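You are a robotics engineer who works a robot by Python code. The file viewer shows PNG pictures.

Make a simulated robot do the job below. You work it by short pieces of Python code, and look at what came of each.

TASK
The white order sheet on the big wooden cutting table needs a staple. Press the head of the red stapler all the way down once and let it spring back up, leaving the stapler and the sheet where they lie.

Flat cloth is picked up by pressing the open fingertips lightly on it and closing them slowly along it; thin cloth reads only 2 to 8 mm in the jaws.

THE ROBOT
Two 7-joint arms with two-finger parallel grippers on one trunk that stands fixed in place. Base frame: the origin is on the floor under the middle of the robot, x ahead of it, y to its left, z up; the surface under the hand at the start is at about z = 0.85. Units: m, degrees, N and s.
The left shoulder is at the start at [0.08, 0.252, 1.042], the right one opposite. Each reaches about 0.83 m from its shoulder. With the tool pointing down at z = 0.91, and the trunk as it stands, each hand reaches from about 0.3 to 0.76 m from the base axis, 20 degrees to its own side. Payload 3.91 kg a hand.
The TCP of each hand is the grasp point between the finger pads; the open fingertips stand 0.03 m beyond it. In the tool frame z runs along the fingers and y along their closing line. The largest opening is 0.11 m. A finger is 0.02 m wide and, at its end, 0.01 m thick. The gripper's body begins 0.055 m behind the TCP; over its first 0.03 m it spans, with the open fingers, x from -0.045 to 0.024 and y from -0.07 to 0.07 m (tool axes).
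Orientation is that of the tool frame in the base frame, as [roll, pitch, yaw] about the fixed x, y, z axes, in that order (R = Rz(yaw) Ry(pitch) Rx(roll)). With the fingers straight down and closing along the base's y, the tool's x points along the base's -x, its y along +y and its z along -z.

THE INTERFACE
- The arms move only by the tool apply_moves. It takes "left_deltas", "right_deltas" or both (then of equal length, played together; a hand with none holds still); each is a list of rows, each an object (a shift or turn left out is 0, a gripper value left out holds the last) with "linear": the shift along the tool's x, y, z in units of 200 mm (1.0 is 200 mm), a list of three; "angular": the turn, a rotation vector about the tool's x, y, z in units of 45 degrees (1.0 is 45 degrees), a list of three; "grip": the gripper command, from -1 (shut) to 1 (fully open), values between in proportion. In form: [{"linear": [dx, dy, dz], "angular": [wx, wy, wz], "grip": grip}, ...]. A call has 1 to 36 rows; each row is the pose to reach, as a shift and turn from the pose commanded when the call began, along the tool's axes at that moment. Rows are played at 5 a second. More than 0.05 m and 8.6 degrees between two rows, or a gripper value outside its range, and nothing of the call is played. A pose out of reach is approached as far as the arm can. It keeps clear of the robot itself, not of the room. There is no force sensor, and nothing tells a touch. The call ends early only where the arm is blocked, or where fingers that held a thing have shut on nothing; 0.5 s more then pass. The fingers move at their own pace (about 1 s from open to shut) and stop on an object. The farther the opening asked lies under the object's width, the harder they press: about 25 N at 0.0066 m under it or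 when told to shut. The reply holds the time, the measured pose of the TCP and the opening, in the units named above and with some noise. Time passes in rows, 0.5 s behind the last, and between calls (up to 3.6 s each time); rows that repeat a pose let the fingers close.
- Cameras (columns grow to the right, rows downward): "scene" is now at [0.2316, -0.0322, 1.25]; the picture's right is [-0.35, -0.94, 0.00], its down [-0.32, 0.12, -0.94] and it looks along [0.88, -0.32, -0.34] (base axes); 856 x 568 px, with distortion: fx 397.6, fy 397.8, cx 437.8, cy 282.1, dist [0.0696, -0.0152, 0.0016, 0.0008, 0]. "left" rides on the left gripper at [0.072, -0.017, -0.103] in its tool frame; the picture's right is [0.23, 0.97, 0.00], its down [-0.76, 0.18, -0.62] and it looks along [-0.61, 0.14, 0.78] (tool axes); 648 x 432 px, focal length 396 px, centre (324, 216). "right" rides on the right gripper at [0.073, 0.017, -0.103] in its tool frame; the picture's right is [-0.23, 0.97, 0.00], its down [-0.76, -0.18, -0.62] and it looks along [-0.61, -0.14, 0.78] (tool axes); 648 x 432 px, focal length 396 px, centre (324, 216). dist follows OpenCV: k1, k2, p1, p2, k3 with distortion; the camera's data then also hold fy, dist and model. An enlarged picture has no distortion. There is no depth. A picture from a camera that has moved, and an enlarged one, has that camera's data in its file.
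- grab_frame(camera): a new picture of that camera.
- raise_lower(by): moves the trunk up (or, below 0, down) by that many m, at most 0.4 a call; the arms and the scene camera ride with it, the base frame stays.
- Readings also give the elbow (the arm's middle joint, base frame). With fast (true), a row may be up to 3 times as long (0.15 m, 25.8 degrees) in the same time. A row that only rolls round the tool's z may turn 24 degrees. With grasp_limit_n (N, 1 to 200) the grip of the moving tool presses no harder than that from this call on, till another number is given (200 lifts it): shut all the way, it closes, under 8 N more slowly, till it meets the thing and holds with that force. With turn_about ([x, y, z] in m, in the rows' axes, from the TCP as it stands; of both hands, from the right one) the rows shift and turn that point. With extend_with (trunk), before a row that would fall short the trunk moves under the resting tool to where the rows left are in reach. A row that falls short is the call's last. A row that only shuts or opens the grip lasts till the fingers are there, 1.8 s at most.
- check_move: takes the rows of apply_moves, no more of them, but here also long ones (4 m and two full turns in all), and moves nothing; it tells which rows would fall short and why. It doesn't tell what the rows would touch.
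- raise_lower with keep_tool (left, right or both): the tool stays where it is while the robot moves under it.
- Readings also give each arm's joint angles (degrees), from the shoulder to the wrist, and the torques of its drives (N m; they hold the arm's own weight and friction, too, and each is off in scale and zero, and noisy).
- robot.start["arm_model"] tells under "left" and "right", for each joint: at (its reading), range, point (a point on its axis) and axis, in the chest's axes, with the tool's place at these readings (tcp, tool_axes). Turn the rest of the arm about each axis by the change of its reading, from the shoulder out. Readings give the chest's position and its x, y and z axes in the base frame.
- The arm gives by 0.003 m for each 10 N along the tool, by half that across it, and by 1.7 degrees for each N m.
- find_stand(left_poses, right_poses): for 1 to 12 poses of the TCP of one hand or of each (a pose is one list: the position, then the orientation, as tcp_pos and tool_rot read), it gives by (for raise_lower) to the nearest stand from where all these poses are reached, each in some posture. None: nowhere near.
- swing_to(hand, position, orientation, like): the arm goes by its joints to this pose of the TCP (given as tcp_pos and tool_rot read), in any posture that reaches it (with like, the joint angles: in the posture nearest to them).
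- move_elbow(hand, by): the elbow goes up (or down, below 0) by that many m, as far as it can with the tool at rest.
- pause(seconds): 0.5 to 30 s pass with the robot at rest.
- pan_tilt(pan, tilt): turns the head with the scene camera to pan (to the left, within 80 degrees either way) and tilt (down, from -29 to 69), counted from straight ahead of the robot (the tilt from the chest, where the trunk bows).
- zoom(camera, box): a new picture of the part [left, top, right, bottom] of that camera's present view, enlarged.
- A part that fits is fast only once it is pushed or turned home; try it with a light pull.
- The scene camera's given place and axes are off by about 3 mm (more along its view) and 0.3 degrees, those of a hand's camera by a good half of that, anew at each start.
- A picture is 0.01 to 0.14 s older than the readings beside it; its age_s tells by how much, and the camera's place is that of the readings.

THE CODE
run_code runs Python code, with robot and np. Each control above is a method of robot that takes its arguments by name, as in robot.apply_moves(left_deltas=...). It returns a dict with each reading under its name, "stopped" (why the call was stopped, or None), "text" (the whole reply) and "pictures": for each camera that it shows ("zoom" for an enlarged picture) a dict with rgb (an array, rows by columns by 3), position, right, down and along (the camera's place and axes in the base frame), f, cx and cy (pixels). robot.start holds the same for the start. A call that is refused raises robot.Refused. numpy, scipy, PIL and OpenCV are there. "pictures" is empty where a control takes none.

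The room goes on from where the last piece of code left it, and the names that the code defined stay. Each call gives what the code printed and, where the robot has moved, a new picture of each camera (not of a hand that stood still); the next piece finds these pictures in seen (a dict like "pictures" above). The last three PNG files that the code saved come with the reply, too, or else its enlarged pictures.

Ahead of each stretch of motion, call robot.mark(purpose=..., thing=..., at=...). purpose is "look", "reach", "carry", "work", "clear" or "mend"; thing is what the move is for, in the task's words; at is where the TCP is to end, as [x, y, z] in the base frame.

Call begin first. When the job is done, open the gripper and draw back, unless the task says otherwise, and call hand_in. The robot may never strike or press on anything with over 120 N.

Request:
begin()

```text
The code runs in /workdir/runs/start0.
time_s: 0.0
left_tcp_pos: [0.3644, -0.0406, 1.1833]
left_tool_rot: [-180.0, -0.1, -179.9]
left_opening: 0.1098
left_joint angles: [155.2, 1.2, -66.4, 81.4, -58.9, 115.2, -85.9]
left_joint torques: [14.03, 4.98, 6.93, -3.94, 0.04, 0.07, 0.03]
left_elbow: [0.3558, 0.2326, 1.2289]
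right_tcp_pos: [0.3115, -0.4426, 1.1383]
right_tool_rot: [-179.9, 0.0, -180.0]
right_opening: 0.1101
right_joint angles: [57.4, 128.8, 1.8, 110.3, 134.5, -101.7, 17.2]
right_joint torques: [3.19, 11.26, 6.32, -4.99, 0.09, -0.11, 0.04]
right_elbow: [0.0207, -0.5116, 1.2455]
trunk travel left (down, up): [-0.304, 0.211]
chest position: [0.0634, -0.0011, 1.053]
chest axes: [[0.8346, 0.0, -0.5508], [0.0, 1.0, 0.0], [0.5508, 0.0, 0.8346]]
head pan, tilt: [-20.2, 20.1]
at 0 s; pictures: scene, right, left
```

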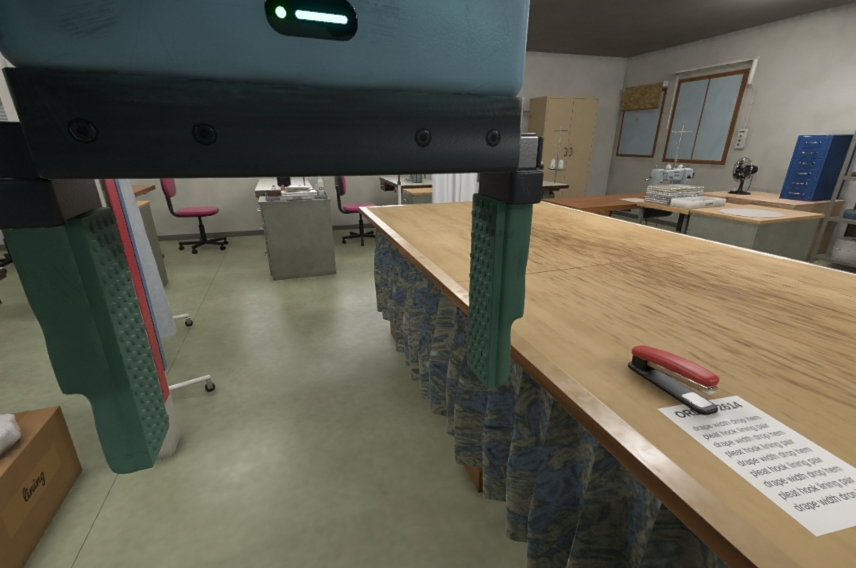

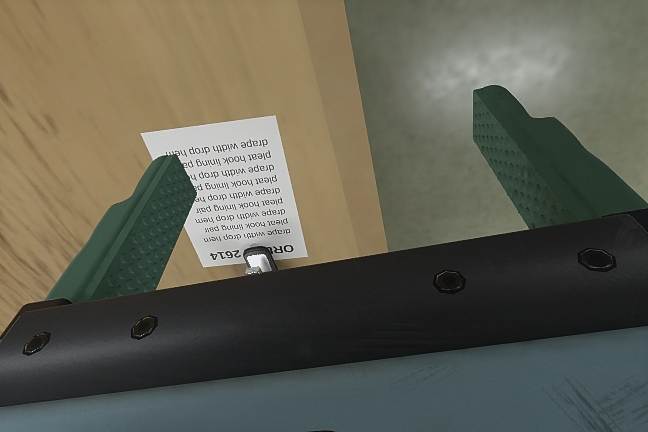

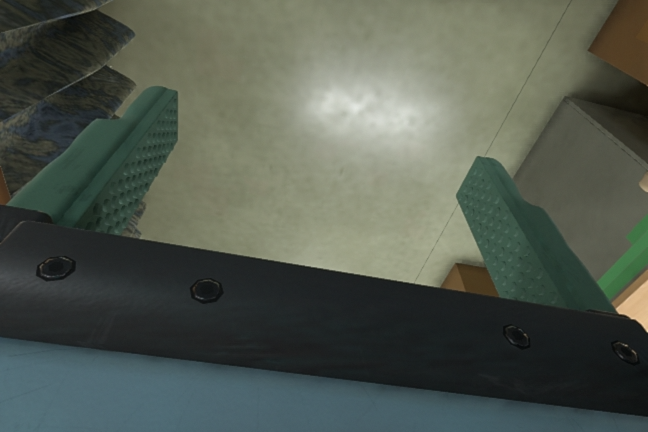

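```python
print(robot.start.keys())
for k,v in robot.start['pictures'].items():
    print(k,{a:b for a,b in v.items() if a!='rgb'})
print(robot.start['arm_model'])
z1=robot.zoom(camera='scene',box=[610,325,760,425])
print({a:b for a,b in z1['pictures']['zoom'].items() if a!='rgb'}, z1['pictures']['zoom']['rgb'].shape)
z2=robot.zoom(camera='right',box=[180,190,330,290])
print({a:b for a,b in z2['pictures']['zoom'].items() if a!='rgb'}, z2['pictures']['zoom']['rgb'].shape)
```

```text
dict_keys(['stopped', 'text', 'time_s', 'left_tcp_pos', 'left_tool_rot', 'left_opening', 'left_joint angles', 'left_joint torques', 'left_elbow', 'right_tcp_pos', 'right_tool_rot', 'right_opening', 'right_joint angles', 'right_joint torques', 'right_elbow', 'trunk travel left (down, up)', 'chest position', 'chest axes', 'head pan, tilt', 'pictures', 'arm_model'])
scene {'position': array([ 0.2316, -0.0322,  1.25  ]), 'right': array([-0.3459, -0.9383,  0.    ]), 'down': array([-0.3217,  0.1186, -0.9394]), 'along': array([ 0.8814, -0.3249, -0.3429]), 'f': 397.6, 'cx': 437.8, 'cy': 282.1, 'fy': 397.8, 'dist': array([ 0.0696, -0.0152,  0.0016,  0.0008,  0.    ]), 'model': 'radial', 'age_s': 0.039}
right {'position': array([ 0.2394, -0.4269,  1.2411]), 'right': array([0.2246, 0.9745, 0.0019]), 'down': array([ 0.7608, -0.1766,  0.6245]), 'along': array([ 0.6088, -0.1388, -0.7811]), 'f': 395.7, 'cx': 324.0, 'cy': 216.0, 'age_s': 0.043}
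left {'position': array([ 0.2914, -0.0579,  1.2872]), 'right': array([-0.2267,  0.974 , -0.    ]), 'down': array([0.7615, 0.1772, 0.6235]), 'along': array([ 0.6072,  0.1413, -0.7819]), 'f': 395.7, 'cx': 324.0, 'cy': 216.0, 'age_s': 0.047}
{'left': {'at': [155.17, 1.24, -66.39, 81.44, -58.87, 115.16, -85.86], 'range': [[-66.0, 170.0], [-23.0, 147.0], [-147.0, 147.0], [2.0, 144.0], [-164.0, 164.0], [-115.0, 115.0], [-172.0, 172.0]], 'point': [[0.02, 0.182, 0.0], [0.02, 0.252, 0.0], [0.0619, 0.2542, 0.0906], [0.1491, 0.2317, 0.3075], [0.1348, 0.1477, 0.365], [0.0745, -0.0409, 0.4317], [0.1048, -0.0409, 0.3858]], 'axis': [[0.0, -1.0, 0.0], [-0.9075, 0.0, 0.42], [-0.4199, -0.0216, -0.9073], [0.8352, -0.4004, -0.377], [0.2886, 0.9027, -0.3192], [0.8324, -0.0719, 0.5494], [-0.5508, 0.0003, 0.8346]], 'slides': [False, False, False, False, False, False, False], 'tcp': [0.1791, -0.0409, 0.2731], 'tool_axes': [[-0.8346, -0.0004, -0.5508], [-0.0002, 1.0, -0.0004], [0.5508, -0.0003, -0.8346]]}, 'right': {'at': [57.44, 128.77, 1.82, 110.32, 134.48, -101.72, 17.17], 'range': [[-66.0, 170.0], [-23.0, 147.0], [-147.0, 147.0], [2.0, 144.0], [-164.0, 164.0], [-115.0, 115.0], [-172.0, 172.0]], 'point': [[0.02, -0.182, 0.0], [0.02, -0.252, 0.0], [-0.0327, -0.3298, 0.0336], [-0.1401, -0.5109, 0.1378], [-0.0839, -0.5042, 0.2236], [0.0556, -0.4437, 0.3668], [0.086, -0.4437, 0.3209]], 'axis': [[0.0, -1.0, 0.0], [-0.5382, 0.0, -0.8428], [-0.5278, -0.7797, 0.337], [-0.6739, 0.6259, 0.3926], [0.6681, 0.2894, 0.6855], [0.2471, -0.9553, 0.1625], [0.5515, 0.0008, -0.8341]], 'slides': [False, False, False, False, False, False, False], 'tcp': [0.1604, -0.4436, 0.2083], 'tool_axes': [[-0.8341, -0.0005, -0.5515], [-0.0008, 1.0, 0.0004], [0.5515, 0.0008, -0.8341]]}}
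{'position': array([ 0.2316, -0.0322,  1.25  ]), 'right': array([-0.3459, -0.9383,  0.    ]), 'down': array([-0.3217,  0.1186, -0.9394]), 'along': array([ 0.8814, -0.3249, -0.3429]), 'f': 2290.1, 'cx': -949.8, 'cy': -235.8, 'age_s': 0.039} (569, 856, 3)
{'position': array([ 0.2394, -0.4269,  1.2411]), 'right': array([0.2246, 0.9745, 0.0019]), 'down': array([ 0.7608, -0.1766,  0.6245]), 'along': array([ 0.6088, -0.1388, -0.7811]), 'f': 1709.4, 'cx': 622.1, 'cy': 112.3, 'age_s': 0.043} (432, 648, 3)
at 0 s; pictures: 002_zoom.png, 003_zoom.png
```

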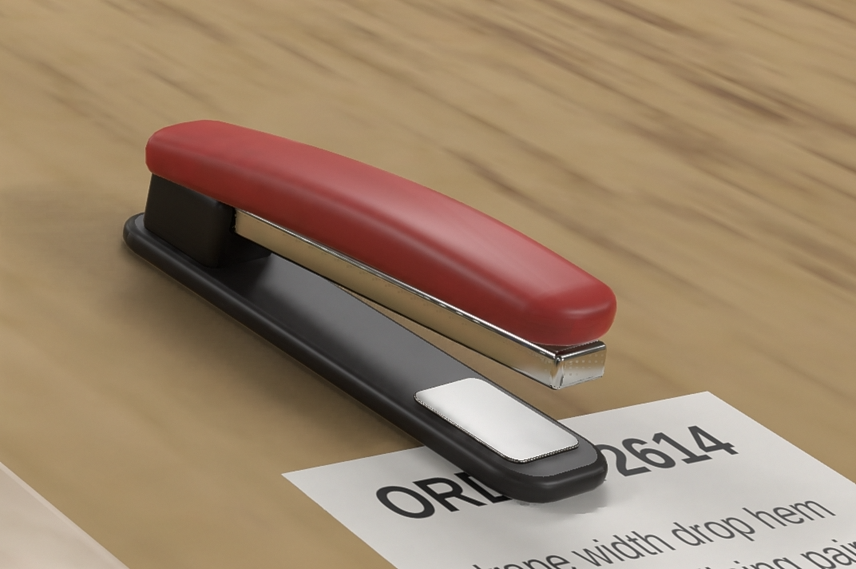

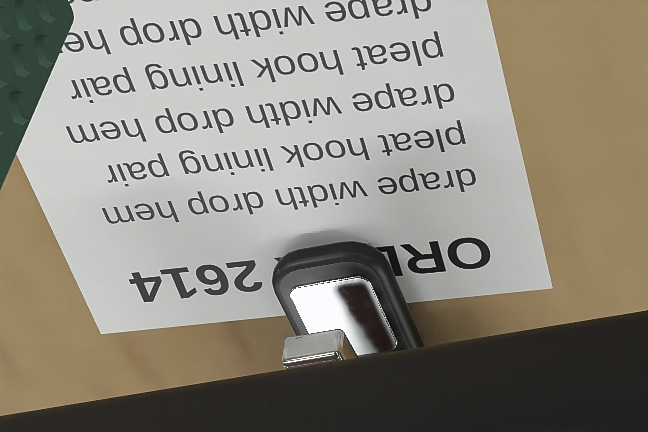

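```python
A=z1['pictures']['zoom'];B=z2['pictures']['zoom']
def ray(p,u,v):
    d=p['along']+p['right']*(u-p['cx'])/p['f']+p['down']*(v-p['cy'])/p['f']
    return np.array(p['position']),d/np.linalg.norm(d)
def tri(*obs):
    M=np.zeros((3,3));b=np.zeros(3);rs=[]
    for p,u,v in obs:
        o,d=ray(p,u,v);P=np.eye(3)-np.outer(d,d);M+=P;b+=P@o;rs.append((o,P))
    x=np.linalg.solve(M,b)
    return x.round(4),[round(float(np.linalg.norm(P@(x-o))),4) for o,P in rs]
def onz(p,u,v,z):
    o,d=ray(p,u,v);return (o+d*(z-o[2])/d[2]).round(4)
def proj(p,x):
    r=np.array(x)-p['position'];a=r@p['along']
    return np.array([p['cx']+p['f']*(r@p['right'])/a,p['cy']+p['f']*(r@p['down'])/a])
print('corner1',tri((A,282,474),(B,552,289)))
print('corner2',tri((A,708,391),(B,101,334)))
print('mag bottom near',tri((A,557,390),(B,339,329)))
print('mag bottom far',tri((A,604,375),(B,286,338)))
print('mag top near',tri((A,559,357),(B,341,355)))
print('mag top far',tri((A,606,345),(B,282,364)))
print('anvil near',tri((A,518,463),(B,367,276)))
print('anvil far',tri((A,582,443),(B,288,289)))
```

```text
corner1 (array([ 0.6096, -0.5346,  0.8488]), [0.0008, 0.0008])
corner2 (array([ 0.5963, -0.6836,  0.8484]), [0.0009, 0.0009])
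mag bottom near (array([ 0.5801, -0.5917,  0.8818]), [0.0008, 0.0008])
mag bottom far (array([ 0.5793, -0.6079,  0.883 ]), [0.0006, 0.0006])
mag top near (array([ 0.5806, -0.5898,  0.8923]), [0.0007, 0.0007])
mag top far (array([ 0.5814, -0.6086,  0.8912]), [0.0008, 0.0008])
anvil near (array([ 0.5818, -0.5863,  0.8587]), [0.0008, 0.0008])
anvil far (array([ 0.5831, -0.6128,  0.8572]), [0.0007, 0.0007])
at 0 s; pictures: none, as the robot has not moved
```

```python
for n,uv,z in [('anv nr',(413,396),.858),('anv fr',(478,376),.858),('anv nf',(516,464),.858),('anv ff',(583,444),.858),
 ('base rear bottom',(135,254),.849),('base mid',(300,363),.849),('base front bottom',(500,495),.849),('base front edge',(545,503),.849),('base front edge2',(595,488),.849)]:
    print(n,onz(A,*uv,z))
z3=robot.zoom(camera='scene',box=[622,335,728,420])
C=z3['pictures']['zoom']
print({a:b for a,b in C.items() if a!='rgb'},C['rgb'].shape)
```

```text
anv nr [ 0.6137 -0.586   0.858 ]
anv fr [ 0.6143 -0.6119  0.858 ]
anv nf [ 0.5811 -0.5855  0.858 ]
anv ff [ 0.5811 -0.6108  0.858 ]
base rear bottom [ 0.71   -0.5808  0.849 ]
base mid [ 0.6462 -0.5813  0.849 ]
base front bottom [ 0.5809 -0.5819  0.849 ]
base front edge [ 0.5742 -0.5903  0.849 ]
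base front edge2 [ 0.5741 -0.609   0.849 ]
{'position': array([ 0.2316, -0.0322,  1.25  ]), 'right': array([-0.3459, -0.9383,  0.    ]), 'down': array([-0.3217,  0.1186, -0.9394]), 'along': array([ 0.8814, -0.3249, -0.3429]), 'f': 2699.7, 'cx': -1136.1, 'cy': -345.6, 'age_s': 0.039} (569, 856, 3)
at 0 s; pictures: 004_zoom.png
```

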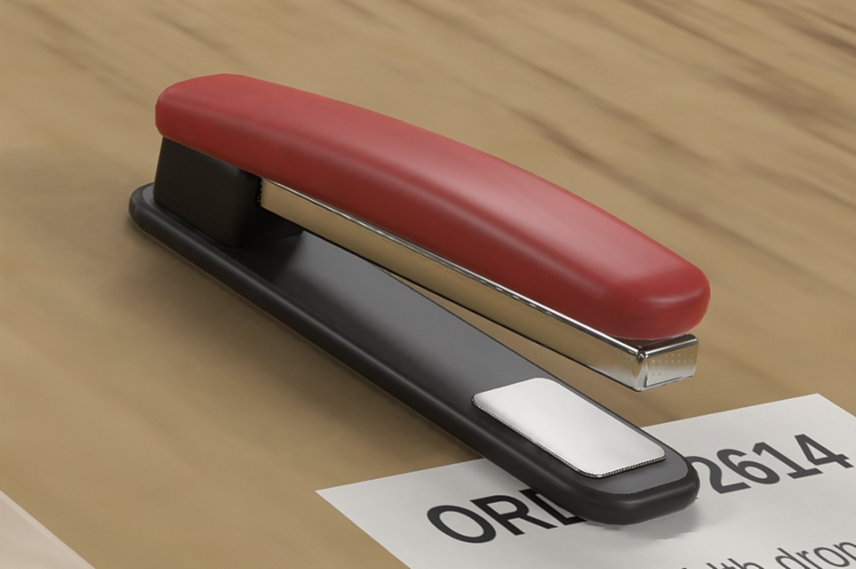

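```python
def ony(p,u,v,y):
    o,d=ray(p,u,v);return (o+d*(y-o[1])/d[1]).round(4)
print('far silhouette')
for uv in [(235,74),(300,90),(400,120),(500,160),(600,208),(660,243),(700,270)]:
    print(uv,ony(C,*uv,-.609))
print('near shoulder')
for uv in [(165,92),(300,135),(400,172),(480,213),(560,258),(620,290)]:
    print(uv,ony(C,*uv,-.589))
print('near bottom')
for uv in [(162,135),(260,177),(400,236),(500,281),(600,330),(640,340)]:
    print(uv,ony(C,*uv,-.586))
print('mag bottom')
for uv in [(260,206),(400,273),(500,322),(638,391)]:
    print(uv,ony(C,*uv,-.590))
print('block')
for uv in [(153,200),(235,248),(163,140)]:
    print(uv,ony(C,*uv,-.586))
from scipy.spatial.transform import Rotation as Rot
for yaw in [180,150,120,90,-150,-90]:
    print(yaw,robot.find_stand(right_poses=[[.595,-.599,.98,180,0,yaw],[.595,-.599,.90,180,0,yaw]])['text'])
```

```text
far silhouette
(235, 74) [ 0.7146 -0.609   0.8898]
(300, 90) [ 0.6942 -0.609   0.8957]
(400, 120) [ 0.6644 -0.609   0.9026]
(500, 160) [ 0.6364 -0.609   0.9065]
(600, 208) [ 0.61   -0.609   0.9083]
(660, 243) [ 0.5946 -0.609   0.9078]
(700, 270) [ 0.5846 -0.609   0.9067]
near shoulder
(165, 92) [ 0.7184 -0.589   0.8862]
(300, 135) [ 0.6755 -0.589   0.8962]
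(400, 172) [ 0.6465 -0.589   0.9017]
(480, 213) [ 0.6242 -0.589   0.903 ]
(560, 258) [ 0.603  -0.589   0.9032]
(620, 290) [ 0.5879 -0.589   0.9038]
near bottom
(162, 135) [ 0.7141 -0.586   0.8758]
(260, 177) [ 0.682  -0.586   0.8808]
(400, 236) [ 0.6405 -0.586   0.8876]
(500, 281) [ 0.6134 -0.586   0.8913]
(600, 330) [ 0.5881 -0.586   0.8938]
(640, 340) [ 0.579  -0.586   0.8969]
mag bottom
(260, 206) [ 0.6836 -0.59    0.8704]
(400, 273) [ 0.6413 -0.59    0.8756]
(500, 322) [ 0.6138 -0.59    0.8787]
(638, 391) [ 0.5791 -0.59    0.8824]
block
(153, 200) [ 0.7131 -0.586   0.8561]
(235, 248) [ 0.6851 -0.586   0.8576]
(163, 140) [ 0.7135 -0.586   0.8746]
180 by: None
150 by: None
120 by: None
90 by: None
-150 by: None
-90 by: None
at 0 s; pictures: scene
```

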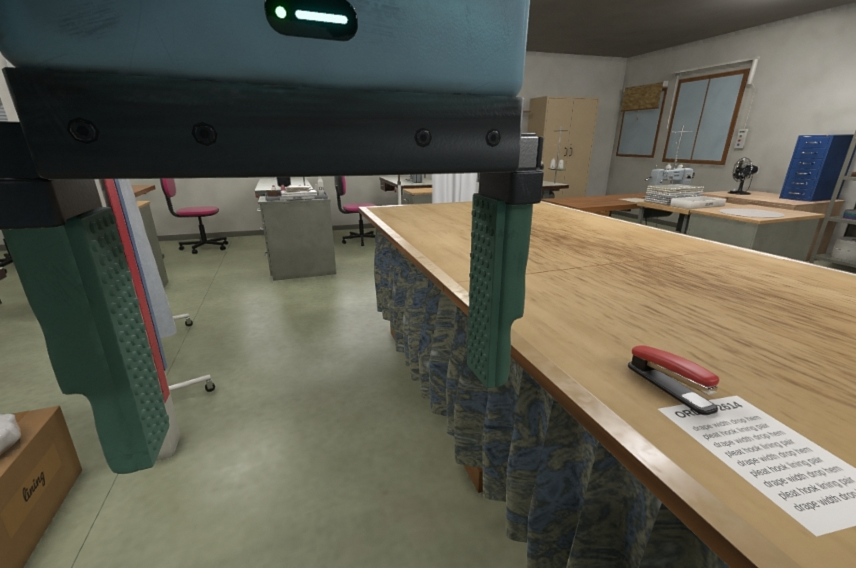

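```python
S=robot.start
p0=np.array(S['right_tcp_pos']);R0=Rot.from_euler('xyz',S['right_tool_rot'],degrees=True)
def row(pc,Rc,p,R,grip=None):
    r={'linear':(Rc.inv().apply(np.array(p)-pc)/0.2).tolist(),'angular':((Rc.inv()*R).as_rotvec(degrees=True)/45).tolist()}
    if grip is not None:r['grip']=float(grip)
    return r
def ori(tilt,az,yaw=0):
    # fingers lean toward azimuth az by tilt
    Rd=Rot.from_euler('xyz',[180,0,180+yaw],degrees=True)
    ax=np.array([np.sin(np.radians(az)),-np.cos(np.radians(az)),0])
    return Rot.from_rotvec(ax*tilt,degrees=True)*Rd
for tilt,az in [(0,0),(5,0),(10,0),(15,0),(20,0),(5,-34),(10,-34),(15,-34)]:
    R=ori(tilt,az);zt=R.apply([0,0,1])
    ps=[np.array([.595,-.599,z])-0.03*zt for z in (0.95,0.91,0.865)]
    r=robot.check_move(right_deltas=[row(p0,R0,p,R) for p in ps])
    print(tilt,az,zt.round(2),r['text'])
```

```text
0 0 [ 0.  0. -1.] every row is in reach
5 0 [ 0.09  0.   -1.  ] every row is in reach
10 0 [ 0.17  0.   -0.98] every row is in reach
15 0 [ 0.26  0.   -0.97] every row is in reach
20 0 [ 0.34  0.   -0.94] every row is in reach
5 -34 [ 0.07 -0.05 -1.  ] every row is in reach
10 -34 [ 0.14 -0.1  -0.98] every row is in reach
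15 -34 [ 0.21 -0.14 -0.97] every row is in reach
at 0 s; pictures: scene
```

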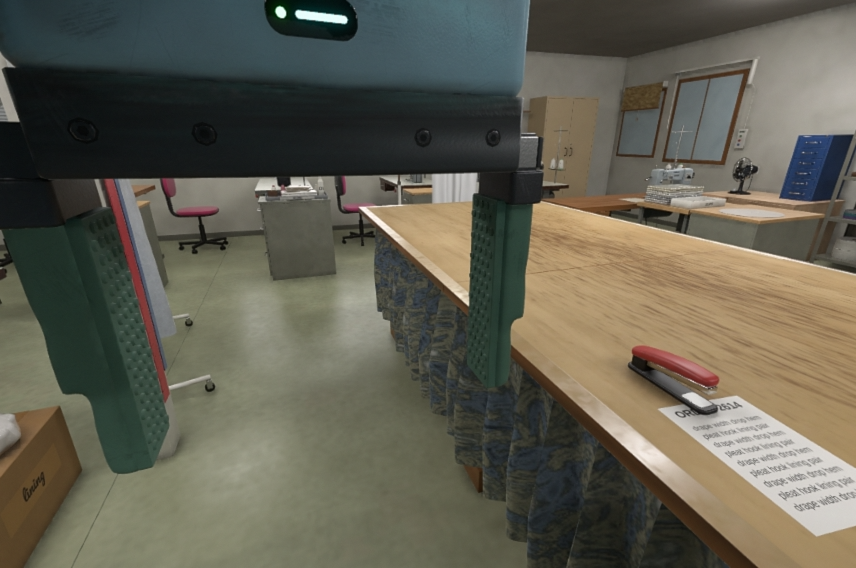

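```python
M=S['arm_model']['right']
def fk(q,rd=S):
    cp=np.array(rd['chest position']);ca=np.array(rd['chest axes']).T
    T=np.eye(4);pts=[];axs=[]
    for i in range(7):
        a=np.array(M['axis'][i]);a=a/np.linalg.norm(a);p=np.array(M['point'][i])
        pts.append(cp+ca@(T[:3,:3]@p+T[:3,3]));axs.append(ca@T[:3,:3]@a)
        Ri=Rot.from_rotvec(a*(q[i]-M['at'][i]),degrees=True).as_matrix()
        Ti=np.eye(4);Ti[:3,:3]=Ri;Ti[:3,3]=p-Ri@p
        T=T@Ti
    tcp=cp+ca@(T[:3,:3]@np.array(M['tcp'])+T[:3,3])
    Rt=ca@T[:3,:3]@np.array(M['tool_axes']).T
    return tcp,Rt,np.array(pts),np.array(axs)
t,Rt,pts,axs=fk(S['right_joint angles'])
print(t,Rt.round(3),pts.round(3))
print(np.linalg.norm(pts[3]-pts[1]),np.linalg.norm(pts[5]-pts[3]),np.linalg.norm(t-pts[5]))
for q4 in [2,10,20,30,40,50,60]:
    q=list(S['right_joint angles']);q[3]=q4
    _,_,pp,_=fk(q);print(q4,np.linalg.norm(pp[5]-pp[1]))
L=np.linalg.norm(t-pts[5])
for tilt,az in [(0,0),(5,0),(10,0),(15,0),(20,0),(10,-34)]:
    zt=ori(tilt,az).apply([0,0,1])
    print(tilt,az,[round(np.linalg.norm(np.array([.595,-.599,z])-(L+.03)*zt-pts[1]),4) for z in (.95,.91,.875)])
```

```text
[ 0.31209993 -0.44473429  1.13841992] [[-1.     0.001  0.   ]
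 [ 0.001  1.     0.001]
 [-0.     0.001 -1.   ]] [[ 0.08  -0.183  1.042]
 [ 0.08  -0.253  1.042]
 [ 0.055 -0.331  1.099]
 [ 0.022 -0.512  1.245]
 [ 0.117 -0.505  1.286]
 [ 0.312 -0.445  1.328]
 [ 0.312 -0.445  1.273]]
0.3341366202505801 0.30862547871287743 0.19000803732766686
2 0.640904332869557
10 0.6427542337888411
20 0.6406702211445277
30 0.6337179641681182
40 0.621950659571572
50 0.6054583658024542
60 0.5843673589568062
0 0 [np.float64(0.6334), np.float64(0.6265), np.float64(0.6226)]
5 0 [np.float64(0.6177), np.float64(0.6107), np.float64(0.6067)]
10 0 [np.float64(0.602), np.float64(0.595), np.float64(0.5911)]
15 0 [np.float64(0.5864), np.float64(0.5795), np.float64(0.5757)]
20 0 [np.float64(0.5711), np.float64(0.5644), np.float64(0.5608)]
10 -34 [np.float64(0.5953), np.float64(0.5882), np.float64(0.5842)]
at 0 s; pictures: none, as the robot has not moved
```

```python
from scipy.spatial.transform import Slerp
R1=ori(8,0);zt=R1.apply([0,0,1])
tip1=np.array([.601,-.599,.932]);p1=tip1-.03*zt
ctrl=p1+np.array([-.05,.025,.09])
N=14;rows=[];sl=Slerp([0,1],Rot.concatenate([R0,R1]));prev=p0
for i in range(1,N+1):
    u=i/N;s=(1-np.cos(np.pi*u))/2
    p=(1-s)**2*p0+2*s*(1-s)*ctrl+s*s*p1
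    assert np.linalg.norm(p-prev)<.05;prev=p
    rows.append(row(p0,R0,p,sl(s),max(-1,1-2*i/9)))
c=robot.check_move(right_deltas=rows);print(c['text'])
if 'every row is in reach' in c['text']:
    robot.mark(purpose='reach',thing='head of the red stapler',at=p1.tolist())
    r1=robot.apply_moves(right_deltas=rows);print(r1['text'],p1)
    D=robot.zoom(camera='scene',box=[610,315,775,425])['pictures']['zoom']
    E=robot.zoom(camera='right',box=[180,60,480,260])['pictures']['zoom']
```

```text
every row is in reach
time_s: 3.2
left_tcp_pos: [0.3645, -0.0405, 1.1833]
left_tool_rot: [-180.0, -0.1, -179.9]
left_opening: 0.1098
left_joint angles: [155.2, 1.2, -66.4, 81.4, -58.9, 115.2, -85.9]
left_joint torques: [14.15, 5.08, 7.33, -4.03, 0.07, 0.07, -0.03]
left_elbow: [0.3558, 0.2326, 1.2289]
right_tcp_pos: [0.5982, -0.5986, 0.9609]
right_tool_rot: [179.9, 7.8, 179.8]
right_opening: 0.0001
right_joint angles: [-19.7, 133.0, 25.2, 46.4, 134.6, -76.5, -17.6]
right_joint torques: [17.07, 9.39, 5.06, -4.98, 0.11, 0.09, 0.07]
right_elbow: [0.285, -0.4875, 1.1614]
right joints allow a turn about the tool's z of: [200.0, -160.0]
trunk travel left (down, up): [-0.304, 0.211]
chest position: [0.0636, -0.001, 1.0529]
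chest axes: [[0.8345, -0.0001, -0.551], [0.0, 1.0, -0.0001], [0.551, 0.0001, 0.8345]]
head pan, tilt: [-20.2, 20.1] [ 0.59682481 -0.599       0.96170804]
at 3 s; pictures: scene, right, 023_zoom.png, 024_zoom.png
```

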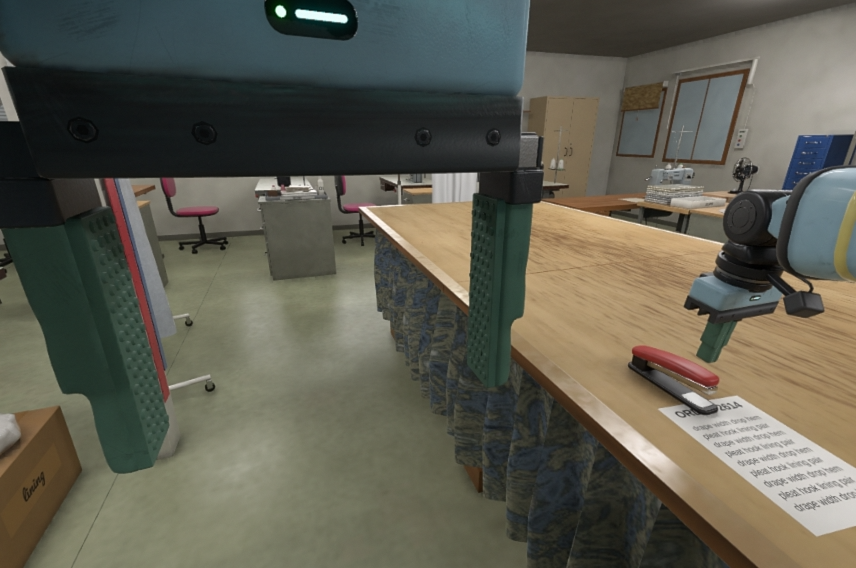

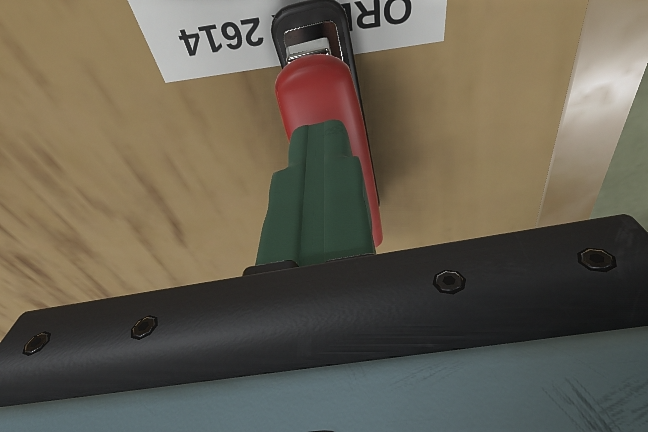

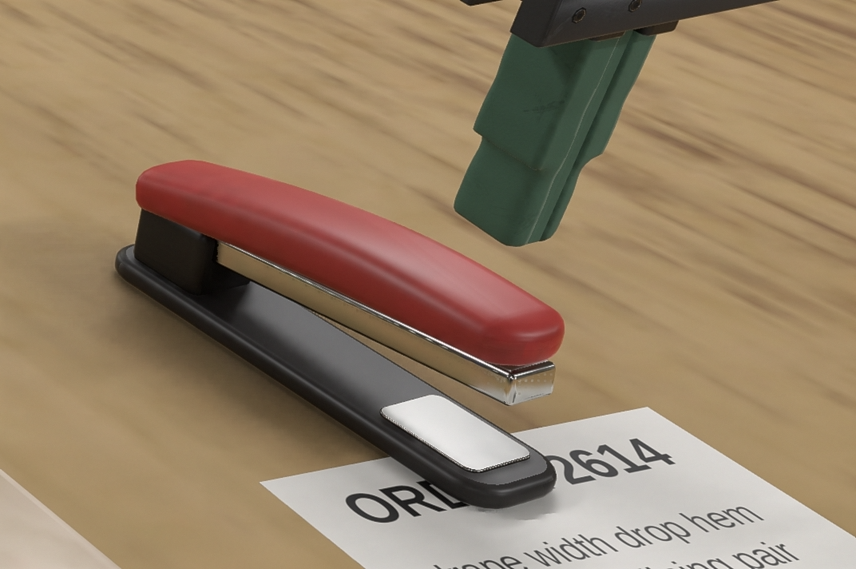

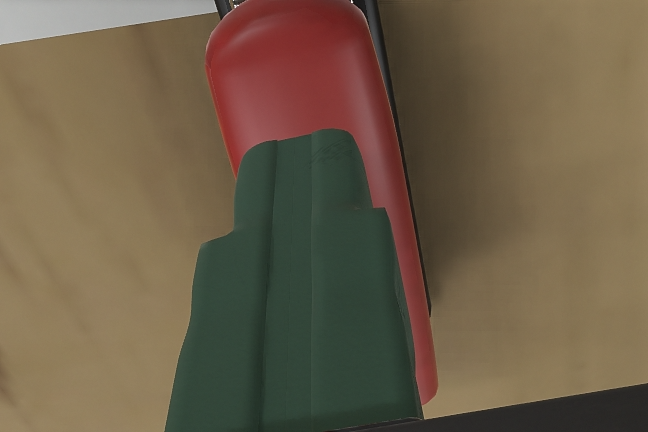

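```python
F=seen['right']
print('head left/right edge',onz(E,206,60,.902),onz(E,372,40,.902))
print('head left/right edge',onz(E,232,170,.900),onz(E,400,150,.900))
print('nose',onz(F,312,55,.902))
print('mag',onz(F,287,45,.882),onz(F,327,38,.882))
print('sheet corners',onz(F,444,41,.849),onz(F,166,83,.849))
print('tri corners',tri((F,444,41),(D,260,482)),tri((F,166,83),(D,648,407)))
print('tri corners hand only',tri((F,444,41),(B,552,289)),tri((F,166,83),(B,101,334)))
print('finger front-tip middle',tri((E,294,138),(D,531,243)))
Rm=Rot.from_euler('xyz',r1['right_tool_rot'],degrees=True)
x=np.array(r1['right_tcp_pos'])+Rm.apply([.01,0,.03]);print(x,proj(E,x),proj(D,x))
G=robot.zoom(camera='right',box=[230,0,410,120])['pictures']['zoom']
base=[robot.grab_frame(camera='right') for _ in range(1)]
print(base[0].keys())
```

```text
head left/right edge [ 0.5865 -0.6144  0.902 ] [ 0.5902 -0.583   0.902 ]
head left/right edge [ 0.613  -0.6174  0.9   ] [ 0.617  -0.5817  0.9   ]
nose [ 0.5769 -0.5965  0.902 ]
mag [ 0.5788 -0.6078  0.882 ] [ 0.58   -0.5905  0.882 ]
sheet corners [ 0.6092 -0.5341  0.849 ] [ 0.5959 -0.6827  0.849 ]
tri corners (array([ 0.609 , -0.5342,  0.8488]), [0.0003, 0.0003]) (array([ 0.5958, -0.6834,  0.8479]), [0.0005, 0.0005])
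tri corners hand only (array([ 0.6086, -0.5343,  0.8507]), [0.0003, 0.0003]) (array([ 0.5949, -0.6818,  0.8513]), [0.0003, 0.0003])
finger front-tip middle (array([ 0.59  , -0.5986,  0.929 ]), [0.0, 0.0])
[ 0.5923642  -0.59852727  0.92982045] [297.54291666 151.74715135] [524.17787089 236.78183656]
dict_keys(['stopped', 'text', 'taken', 'pictures'])
at 3 s; pictures: 026_zoom.png
```

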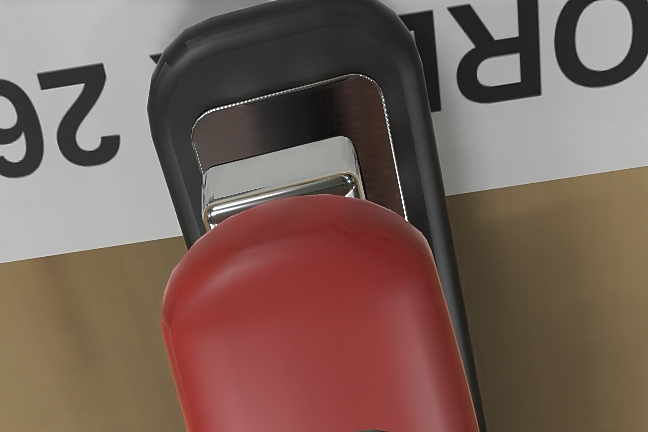

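```python
def force(rd,ref):
    t,Rt,pts,axs=fk(rd['right_joint angles'],rd)
    tip=t+.03*Rt[:,2]
    J=np.cross(axs,tip-pts)
    dt=np.array(rd['right_joint torques'])-np.array(ref['right_joint torques'])
    return np.linalg.lstsq(J,dt,rcond=None)[0].round(1),dt.round(2)
path=[(.6007,.927),(.6003,.920),(.600,.913),(.5993,.907),(.5978,.901),(.5965,.895),(.5955,.889),(.595,.884),(.5948,.880),(.5948,.877)]
ps=[np.array([x,-.5992,z])-.03*zt for x,z in path]
rows=[row(p1,R1,p,R1) for p in ps];p2=ps[-1]
robot.mark(purpose='work',thing='head of the red stapler',at=p2.tolist())
r2=robot.apply_moves(right_deltas=rows);print(r2['text'],p2,r2['stopped'])
print(force(r2,r1))
D2=robot.zoom(camera='scene',box=[610,315,775,425])['pictures']['zoom']
H2=robot.zoom(camera='scene',box=[665,370,740,420])['pictures']['zoom']
E2=robot.zoom(camera='right',box=[200,20,440,180])['pictures']['zoom']
```

```text
time_s: 5.4
left_tcp_pos: [0.3609, -0.0388, 1.1826]
left_tool_rot: [-179.9, 0.0, -179.9]
left_opening: 0.1098
left_joint angles: [155.1, 1.2, -66.4, 81.5, -58.9, 115.1, -85.8]
left_joint torques: [13.54, 5.42, 7.09, -4.29, -0.06, 0.06, -0.04]
left_elbow: [0.3558, 0.2326, 1.2289]
right_tcp_pos: [0.5914, -0.5982, 0.9208]
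right_tool_rot: [-179.7, 9.2, 179.8]
right_opening: 0.0001
right_joint angles: [-20.1, 129.6, 24.6, 53.5, 132.0, -69.1, -15.0]
right_joint torques: [4.24, 5.84, 1.84, 2.09, 0.72, -0.61, 0.04]
right_elbow: [0.2781, -0.5032, 1.1517]
right joints allow a turn about the tool's z of: [200.0, -160.0]
trunk travel left (down, up): [-0.304, 0.211]
chest position: [0.062, 0.0001, 1.0533]
chest axes: [[0.8357, -0.0007, -0.5492], [0.0, 1.0, -0.0012], [0.5492, 0.001, 0.8357]]
head pan, tilt: [-20.2, 20.1] [ 0.59062481 -0.5992      0.90670804] None
(array([  2. ,   4.8, -25.3]), array([-12.83,  -3.55,  -3.22,   7.07,   0.61,  -0.7 ,  -0.03]))
at 5 s; pictures: scene, right, 029_zoom.png, 030_zoom.png, 031_zoom.png
```

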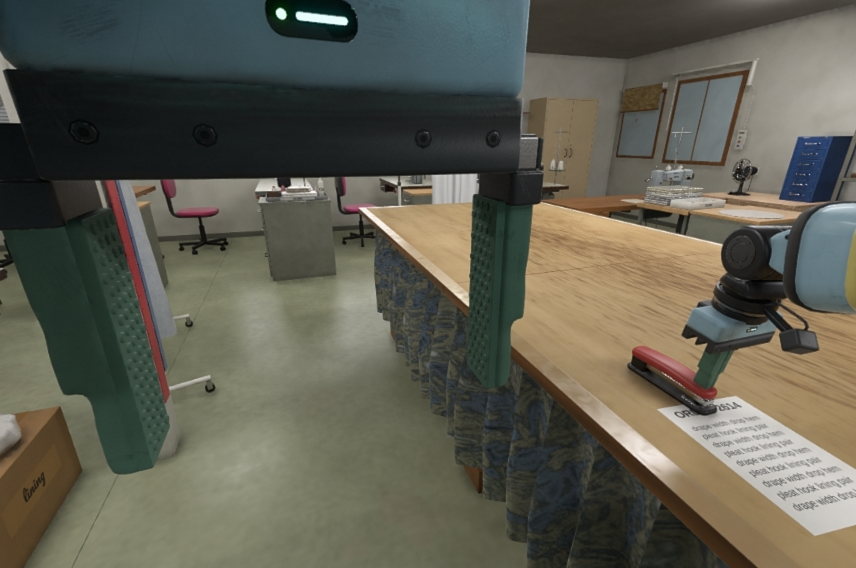

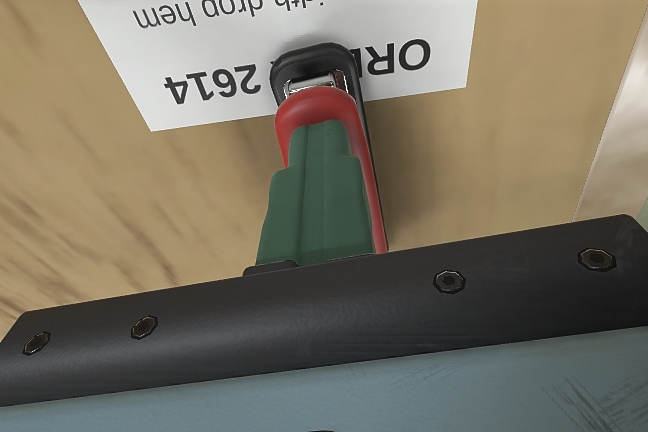

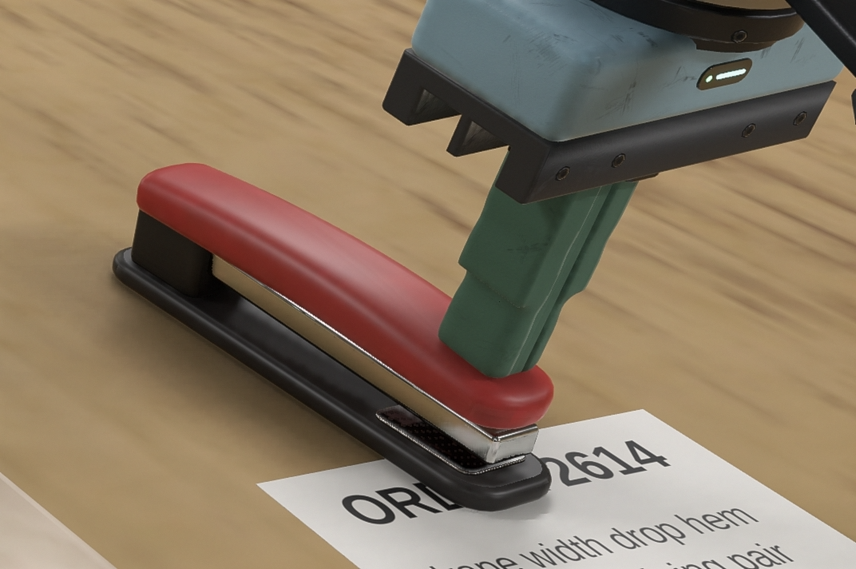

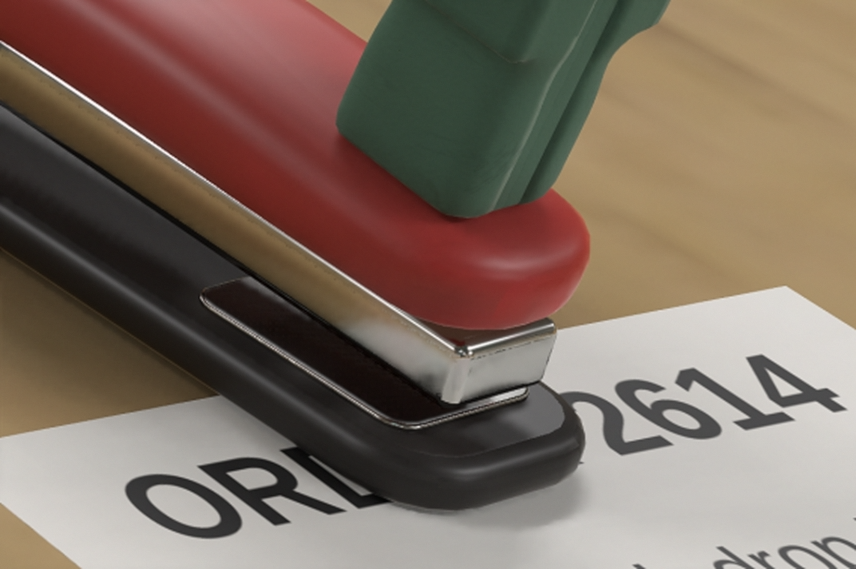

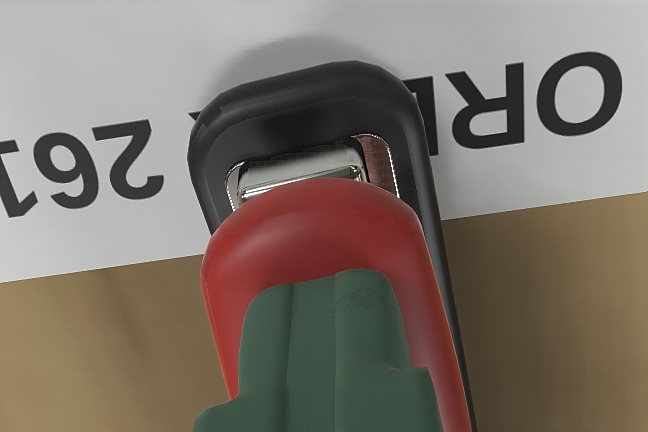

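```python
print('sheet corner',onz(D2,257,484,.849),onz(D2,643,410,.849),onz(H2,786,286,.849))
print('mag bottom near',ony(H2,450,404,-.590),'top near',ony(H2,462,352,-.590))
print('mag bottom far',ony(H2,542,379,-.608),'top far',ony(H2,554,324,-.608))
print('tri top near',tri((H2,462,352),(E2,360,170)),'top far',tri((H2,554,324),(E2,241,192)))
print('anvil',onz(H2,400,430,.858),onz(H2,532,394,.858))
print('before: top near',tri((D,512,374),(G,357,178)),'top far',tri((D,553,364),(G,206,209)))
print('before: bottom near',tri((D,509,405),(G,348,136)),ony(D,509,405,-.590))
print('anvil before',tri((D,474,474),(G,378,70)),tri((D,533,456),(G,187,115)))
```

```text
sheet corner [ 0.6081 -0.5338  0.849 ] [ 0.594  -0.6811  0.849 ] [ 0.5944 -0.6816  0.849 ]
mag bottom near [ 0.5788 -0.59    0.8628] top near [ 0.579 -0.59   0.871]
mag bottom far [ 0.5791 -0.608   0.862 ] top far [ 0.5795 -0.608   0.8707]
tri top near (array([ 0.5804, -0.5903,  0.8712]), [0.0011, 0.0011]) top far (array([ 0.58  , -0.6076,  0.8712]), [0.0007, 0.0007])
anvil [ 0.5813 -0.5853  0.858 ] [ 0.5808 -0.6096  0.858 ]
before: top near (array([ 0.5805, -0.5901,  0.8922]), [0.0001, 0.0001]) top far (array([ 0.5806, -0.6078,  0.8911]), [0.0002, 0.0002])
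before: bottom near (array([ 0.5796, -0.5907,  0.8821]), [0.0003, 0.0003]) [ 0.5789 -0.59    0.8825]
anvil before (array([ 0.5819, -0.5864,  0.8574]), [0.0006, 0.0006]) (array([ 0.5822, -0.6123,  0.8566]), [0.0001, 0.0001])
at 5 s; pictures: none, as the robot has not moved
```

```python
ps=[p2+np.array([-.0008,0,-.012])*k/4 for k in range(1,5)]
rows=[row(p2,R1,p,R1) for p in ps];p3=ps[-1]
robot.mark(purpose='work',thing='head of the red stapler',at=p3.tolist())
r3=robot.apply_moves(right_deltas=rows);print(r3['text'],p3,r3['stopped'])
print(force(r3,r1))
D3=robot.zoom(camera='scene',box=[610,315,775,425])['pictures']['zoom']
H3=robot.zoom(camera='scene',box=[665,370,740,420])['pictures']['zoom']
E3=robot.zoom(camera='right',box=[200,20,440,180])['pictures']['zoom']
```

```text
time_s: 6.4
left_tcp_pos: [0.3602, -0.0377, 1.1838]
left_tool_rot: [-179.8, 0.2, 180.0]
left_opening: 0.1098
left_joint angles: [155.1, 1.3, -66.4, 81.5, -58.9, 115.1, -85.8]
left_joint torques: [13.88, 4.82, 6.72, -4.58, -0.04, -0.02, -0.03]
left_elbow: [0.3576, 0.2311, 1.2264]
right_tcp_pos: [0.591, -0.5979, 0.9205]
right_tool_rot: [-179.5, 10.0, 179.9]
right_opening: 0.0001
right_joint angles: [-19.9, 129.1, 24.7, 54.2, 131.5, -68.0, -14.7]
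right_joint torques: [-6.66, 2.57, -1.69, 6.64, 0.74, -1.09, 0.05]
right_elbow: [0.2759, -0.5044, 1.1504]
right joints allow a turn about the tool's z of: [200.0, -160.0]
trunk travel left (down, up): [-0.304, 0.211]
chest position: [0.0603, 0.0018, 1.0541]
chest axes: [[0.8365, -0.0014, -0.548], [0.0, 1.0, -0.0025], [0.548, 0.0021, 0.8365]]
head pan, tilt: [-20.2, 20.1] [ 0.58982481 -0.5992      0.89470804] None
(array([  5.6,   5.7, -46.8]), array([-2.373e+01, -6.820e+00, -6.750e+00,  1.162e+01,  6.300e-01,
       -1.180e+00, -2.000e-02]))
at 6 s; pictures: scene, 034_zoom.png, 035_zoom.png, 036_zoom.png
```

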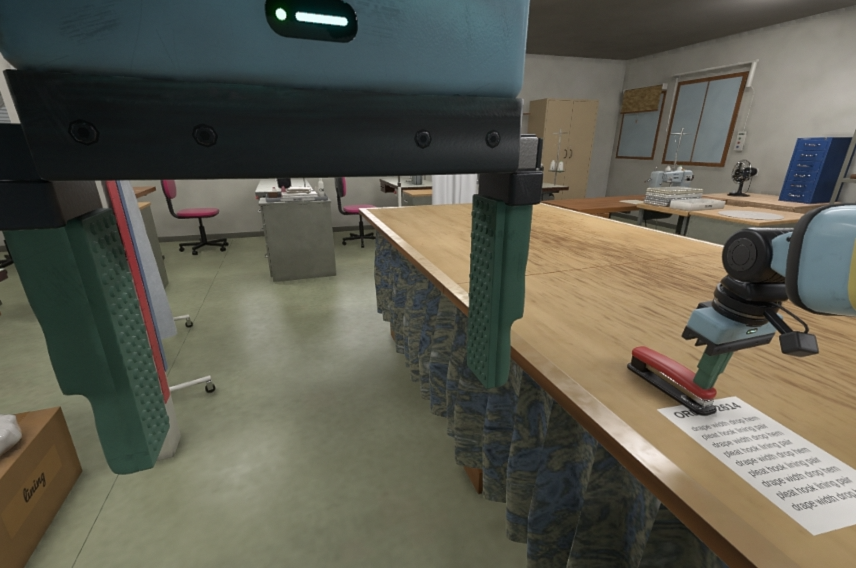

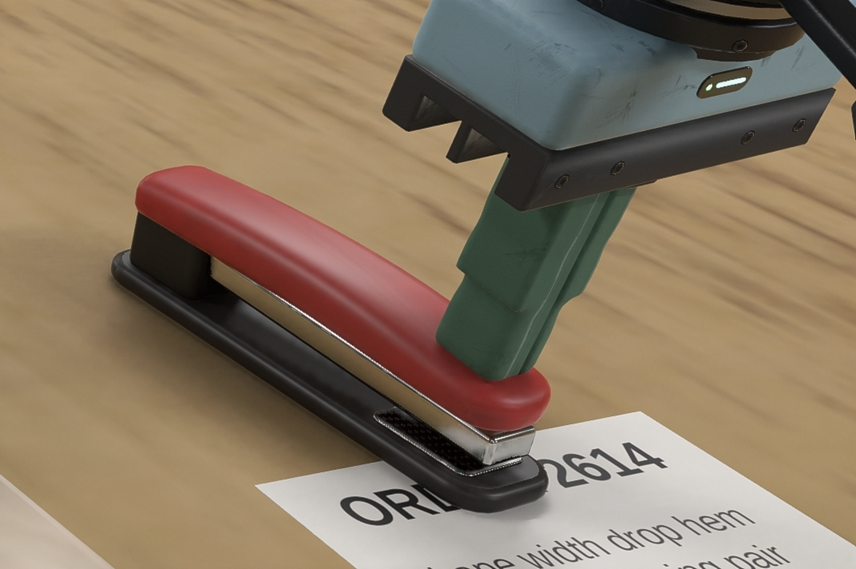

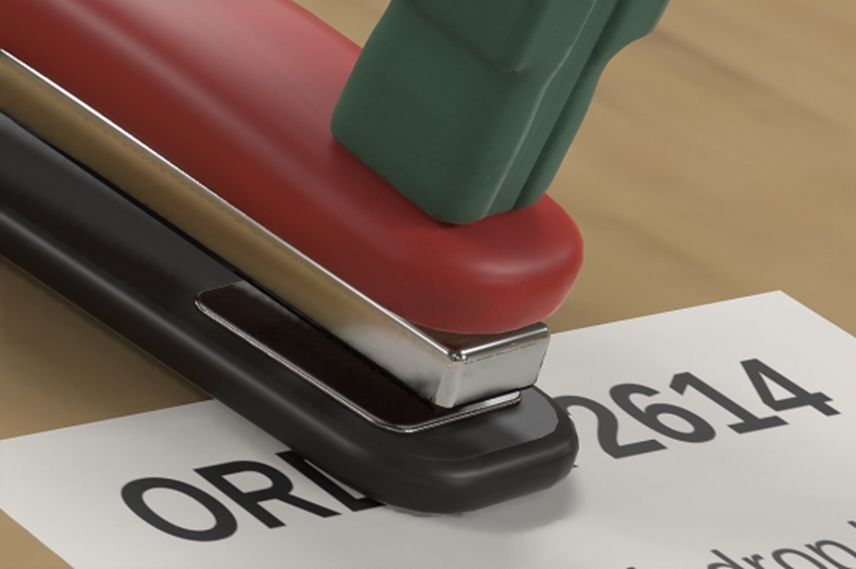

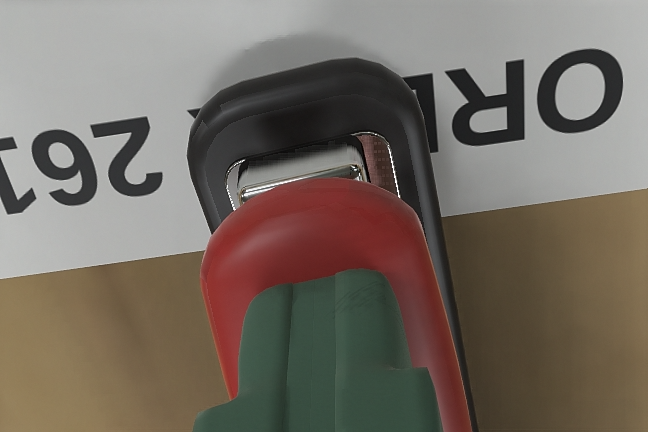

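```python
for rd,ref in [(r2,r1),(r3,r1),(r3,r2)]:
    t,Rt,pts,axs=fk(rd['right_joint angles'],rd);J=np.cross(axs,t+.03*Rt[:,2]-pts)
    f,dt=force(rd,ref);print(f,dt,(J@f).round(2),t.round(4))
print(J.round(3))
H4=robot.zoom(camera='scene',box=[685,390,725,417])['pictures']['zoom']
E4=robot.zoom(camera='right',box=[262,40,370,112])['pictures']['zoom']
C4=robot.zoom(camera='scene',box=[622,343,728,420])['pictures']['zoom']
x=np.array([.58,-.599,.86])
for P in (H4,E4):
    print([(proj(P,x+d*.001)-proj(P,x)).round(2) for d in np.eye(3)])
```

```text
[  2.    4.8 -25.3] [-12.83  -3.55  -3.22   7.07   0.61  -0.7   -0.03] [-12.81  -3.11  -3.78   6.96   0.87  -0.72   0.  ] [ 0.5924 -0.5999  0.9209]
[  5.6   5.7 -46.8] [-2.373e+01 -6.820e+00 -6.750e+00  1.162e+01  6.300e-01 -1.180e+00
 -2.000e-02] [-23.47  -6.35  -7.64  11.73   1.07  -0.92   0.  ] [ 0.5916 -0.5995  0.9215]
[  3.2   0.9 -21.5] [-1.09e+01 -3.27e+00 -3.53e+00  4.55e+00  2.00e-02 -4.80e-01  1.00e-02] [-10.69  -3.3   -3.82   4.78   0.18  -0.19   0.  ] [ 0.5916 -0.5995  0.9215]
[[ 0.153  0.001  0.52 ]
 [ 0.279  0.325  0.209]
 [ 0.251  0.274  0.227]
 [-0.076  0.33  -0.22 ]
 [ 0.052  0.197  0.007]
 [ 0.209 -0.056  0.038]
 [-0.     0.    -0.   ]]
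[array([-9.5, -6. ]), array([-7.47,  2.21]), array([ 2.3 , -8.64])]
[array([ 3.73, 13.49]), array([14.49, -3.4 ]), array([0.14, 7.62])]
at 6 s; pictures: 038_zoom.png, 039_zoom.png, 040_zoom.png
```

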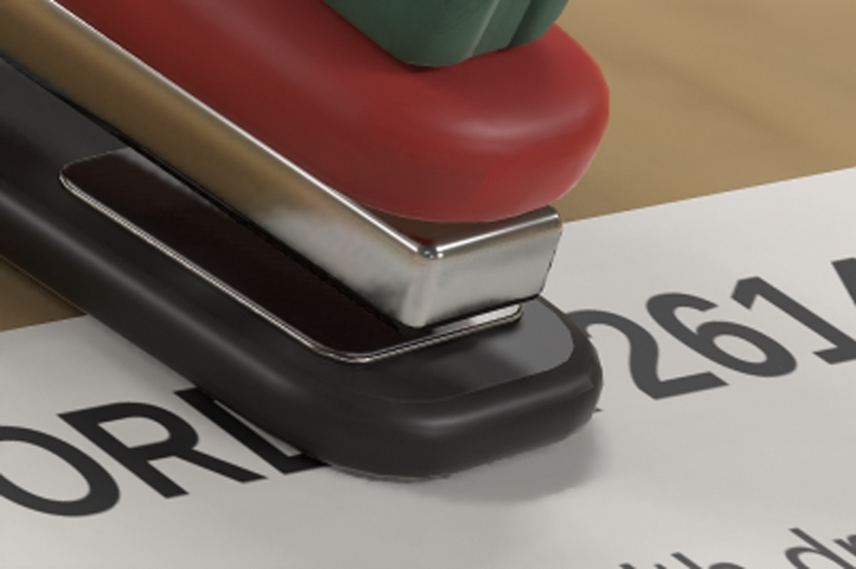

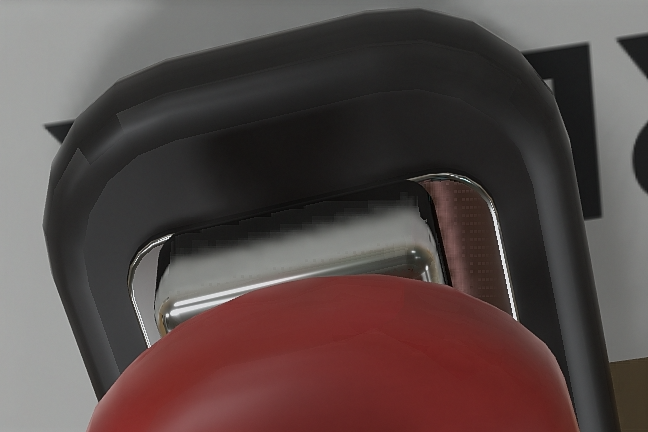

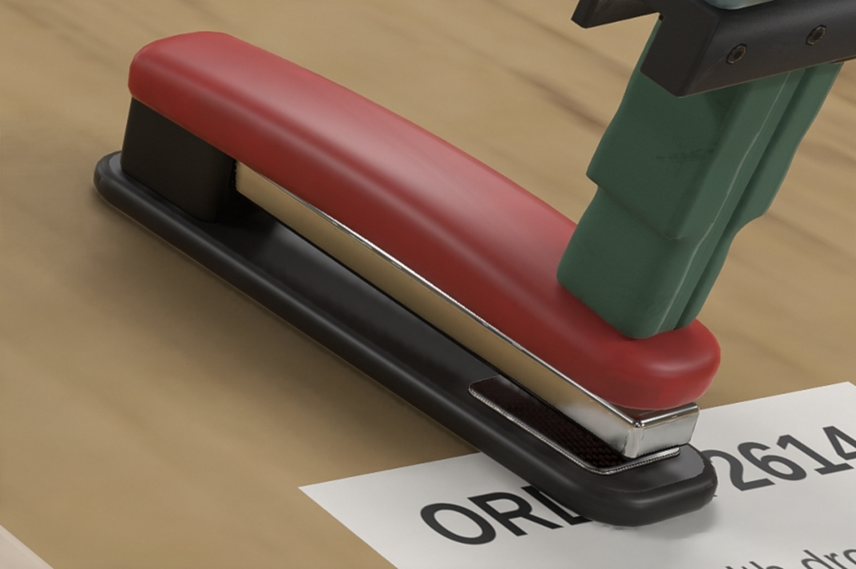

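```python
ps=[p3+np.array([-.0006,-.0006,-.014])*k/6 for k in range(1,7)]
rows=[row(p3,R1,p,R1) for p in ps];p4=ps[-1]
robot.mark(purpose='work',thing='head of the red stapler',at=p4.tolist())
r4=robot.apply_moves(right_deltas=rows);print(r4['text'],p4,r4['stopped'])
print(force(r4,r1))
H5=robot.zoom(camera='scene',box=[685,390,725,417])['pictures']['zoom']
E5=robot.zoom(camera='right',box=[262,40,370,112])['pictures']['zoom']
C5=robot.zoom(camera='scene',box=[622,343,728,420])['pictures']['zoom']
```

```text
time_s: 8.0
left_tcp_pos: [0.3628, -0.0399, 1.1831]
left_tool_rot: [-180.0, 0.1, -180.0]
left_opening: 0.1098
left_joint angles: [155.3, 1.2, -66.3, 81.3, -58.8, 115.3, -85.9]
left_joint torques: [14.12, 5.4, 7.64, -4.24, 0.05, 0.16, -0.01]
left_elbow: [0.3577, 0.2286, 1.2243]
right_tcp_pos: [0.5978, -0.6014, 0.921]
right_tool_rot: [-179.4, 10.7, 179.9]
right_opening: 0.0005
right_joint angles: [-19.7, 128.9, 25.3, 54.1, 130.8, -67.7, -14.6]
right_joint torques: [12.38, 8.39, 4.1, -3.34, 0.34, -0.46, 0.0]
right_elbow: [0.2715, -0.5038, 1.1512]
right joints allow a turn about the tool's z of: [200.0, -160.0]
trunk travel left (down, up): [-0.304, 0.211]
chest position: [0.0632, 0.0016, 1.0521]
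chest axes: [[0.8347, -0.0003, -0.5507], [-0.0001, 1.0, -0.0006], [0.5507, 0.0005, 0.8347]]
head pan, tilt: [-20.2, 20.1]
stopped in row 6 (right hand): the arm was blocked; the commanded pose is now the measured one [ 0.58922481 -0.5998      0.88070804] stopped in row 6 (right hand): the arm was blocked; the commanded pose is now the measured one
(array([ 1.6,  1. , -8.7]), array([-4.69, -1.  , -0.96,  1.64,  0.23, -0.55, -0.07]))
at 9 s; pictures: scene, right, left, 042_zoom.png, 043_zoom.png, 044_zoom.png
```

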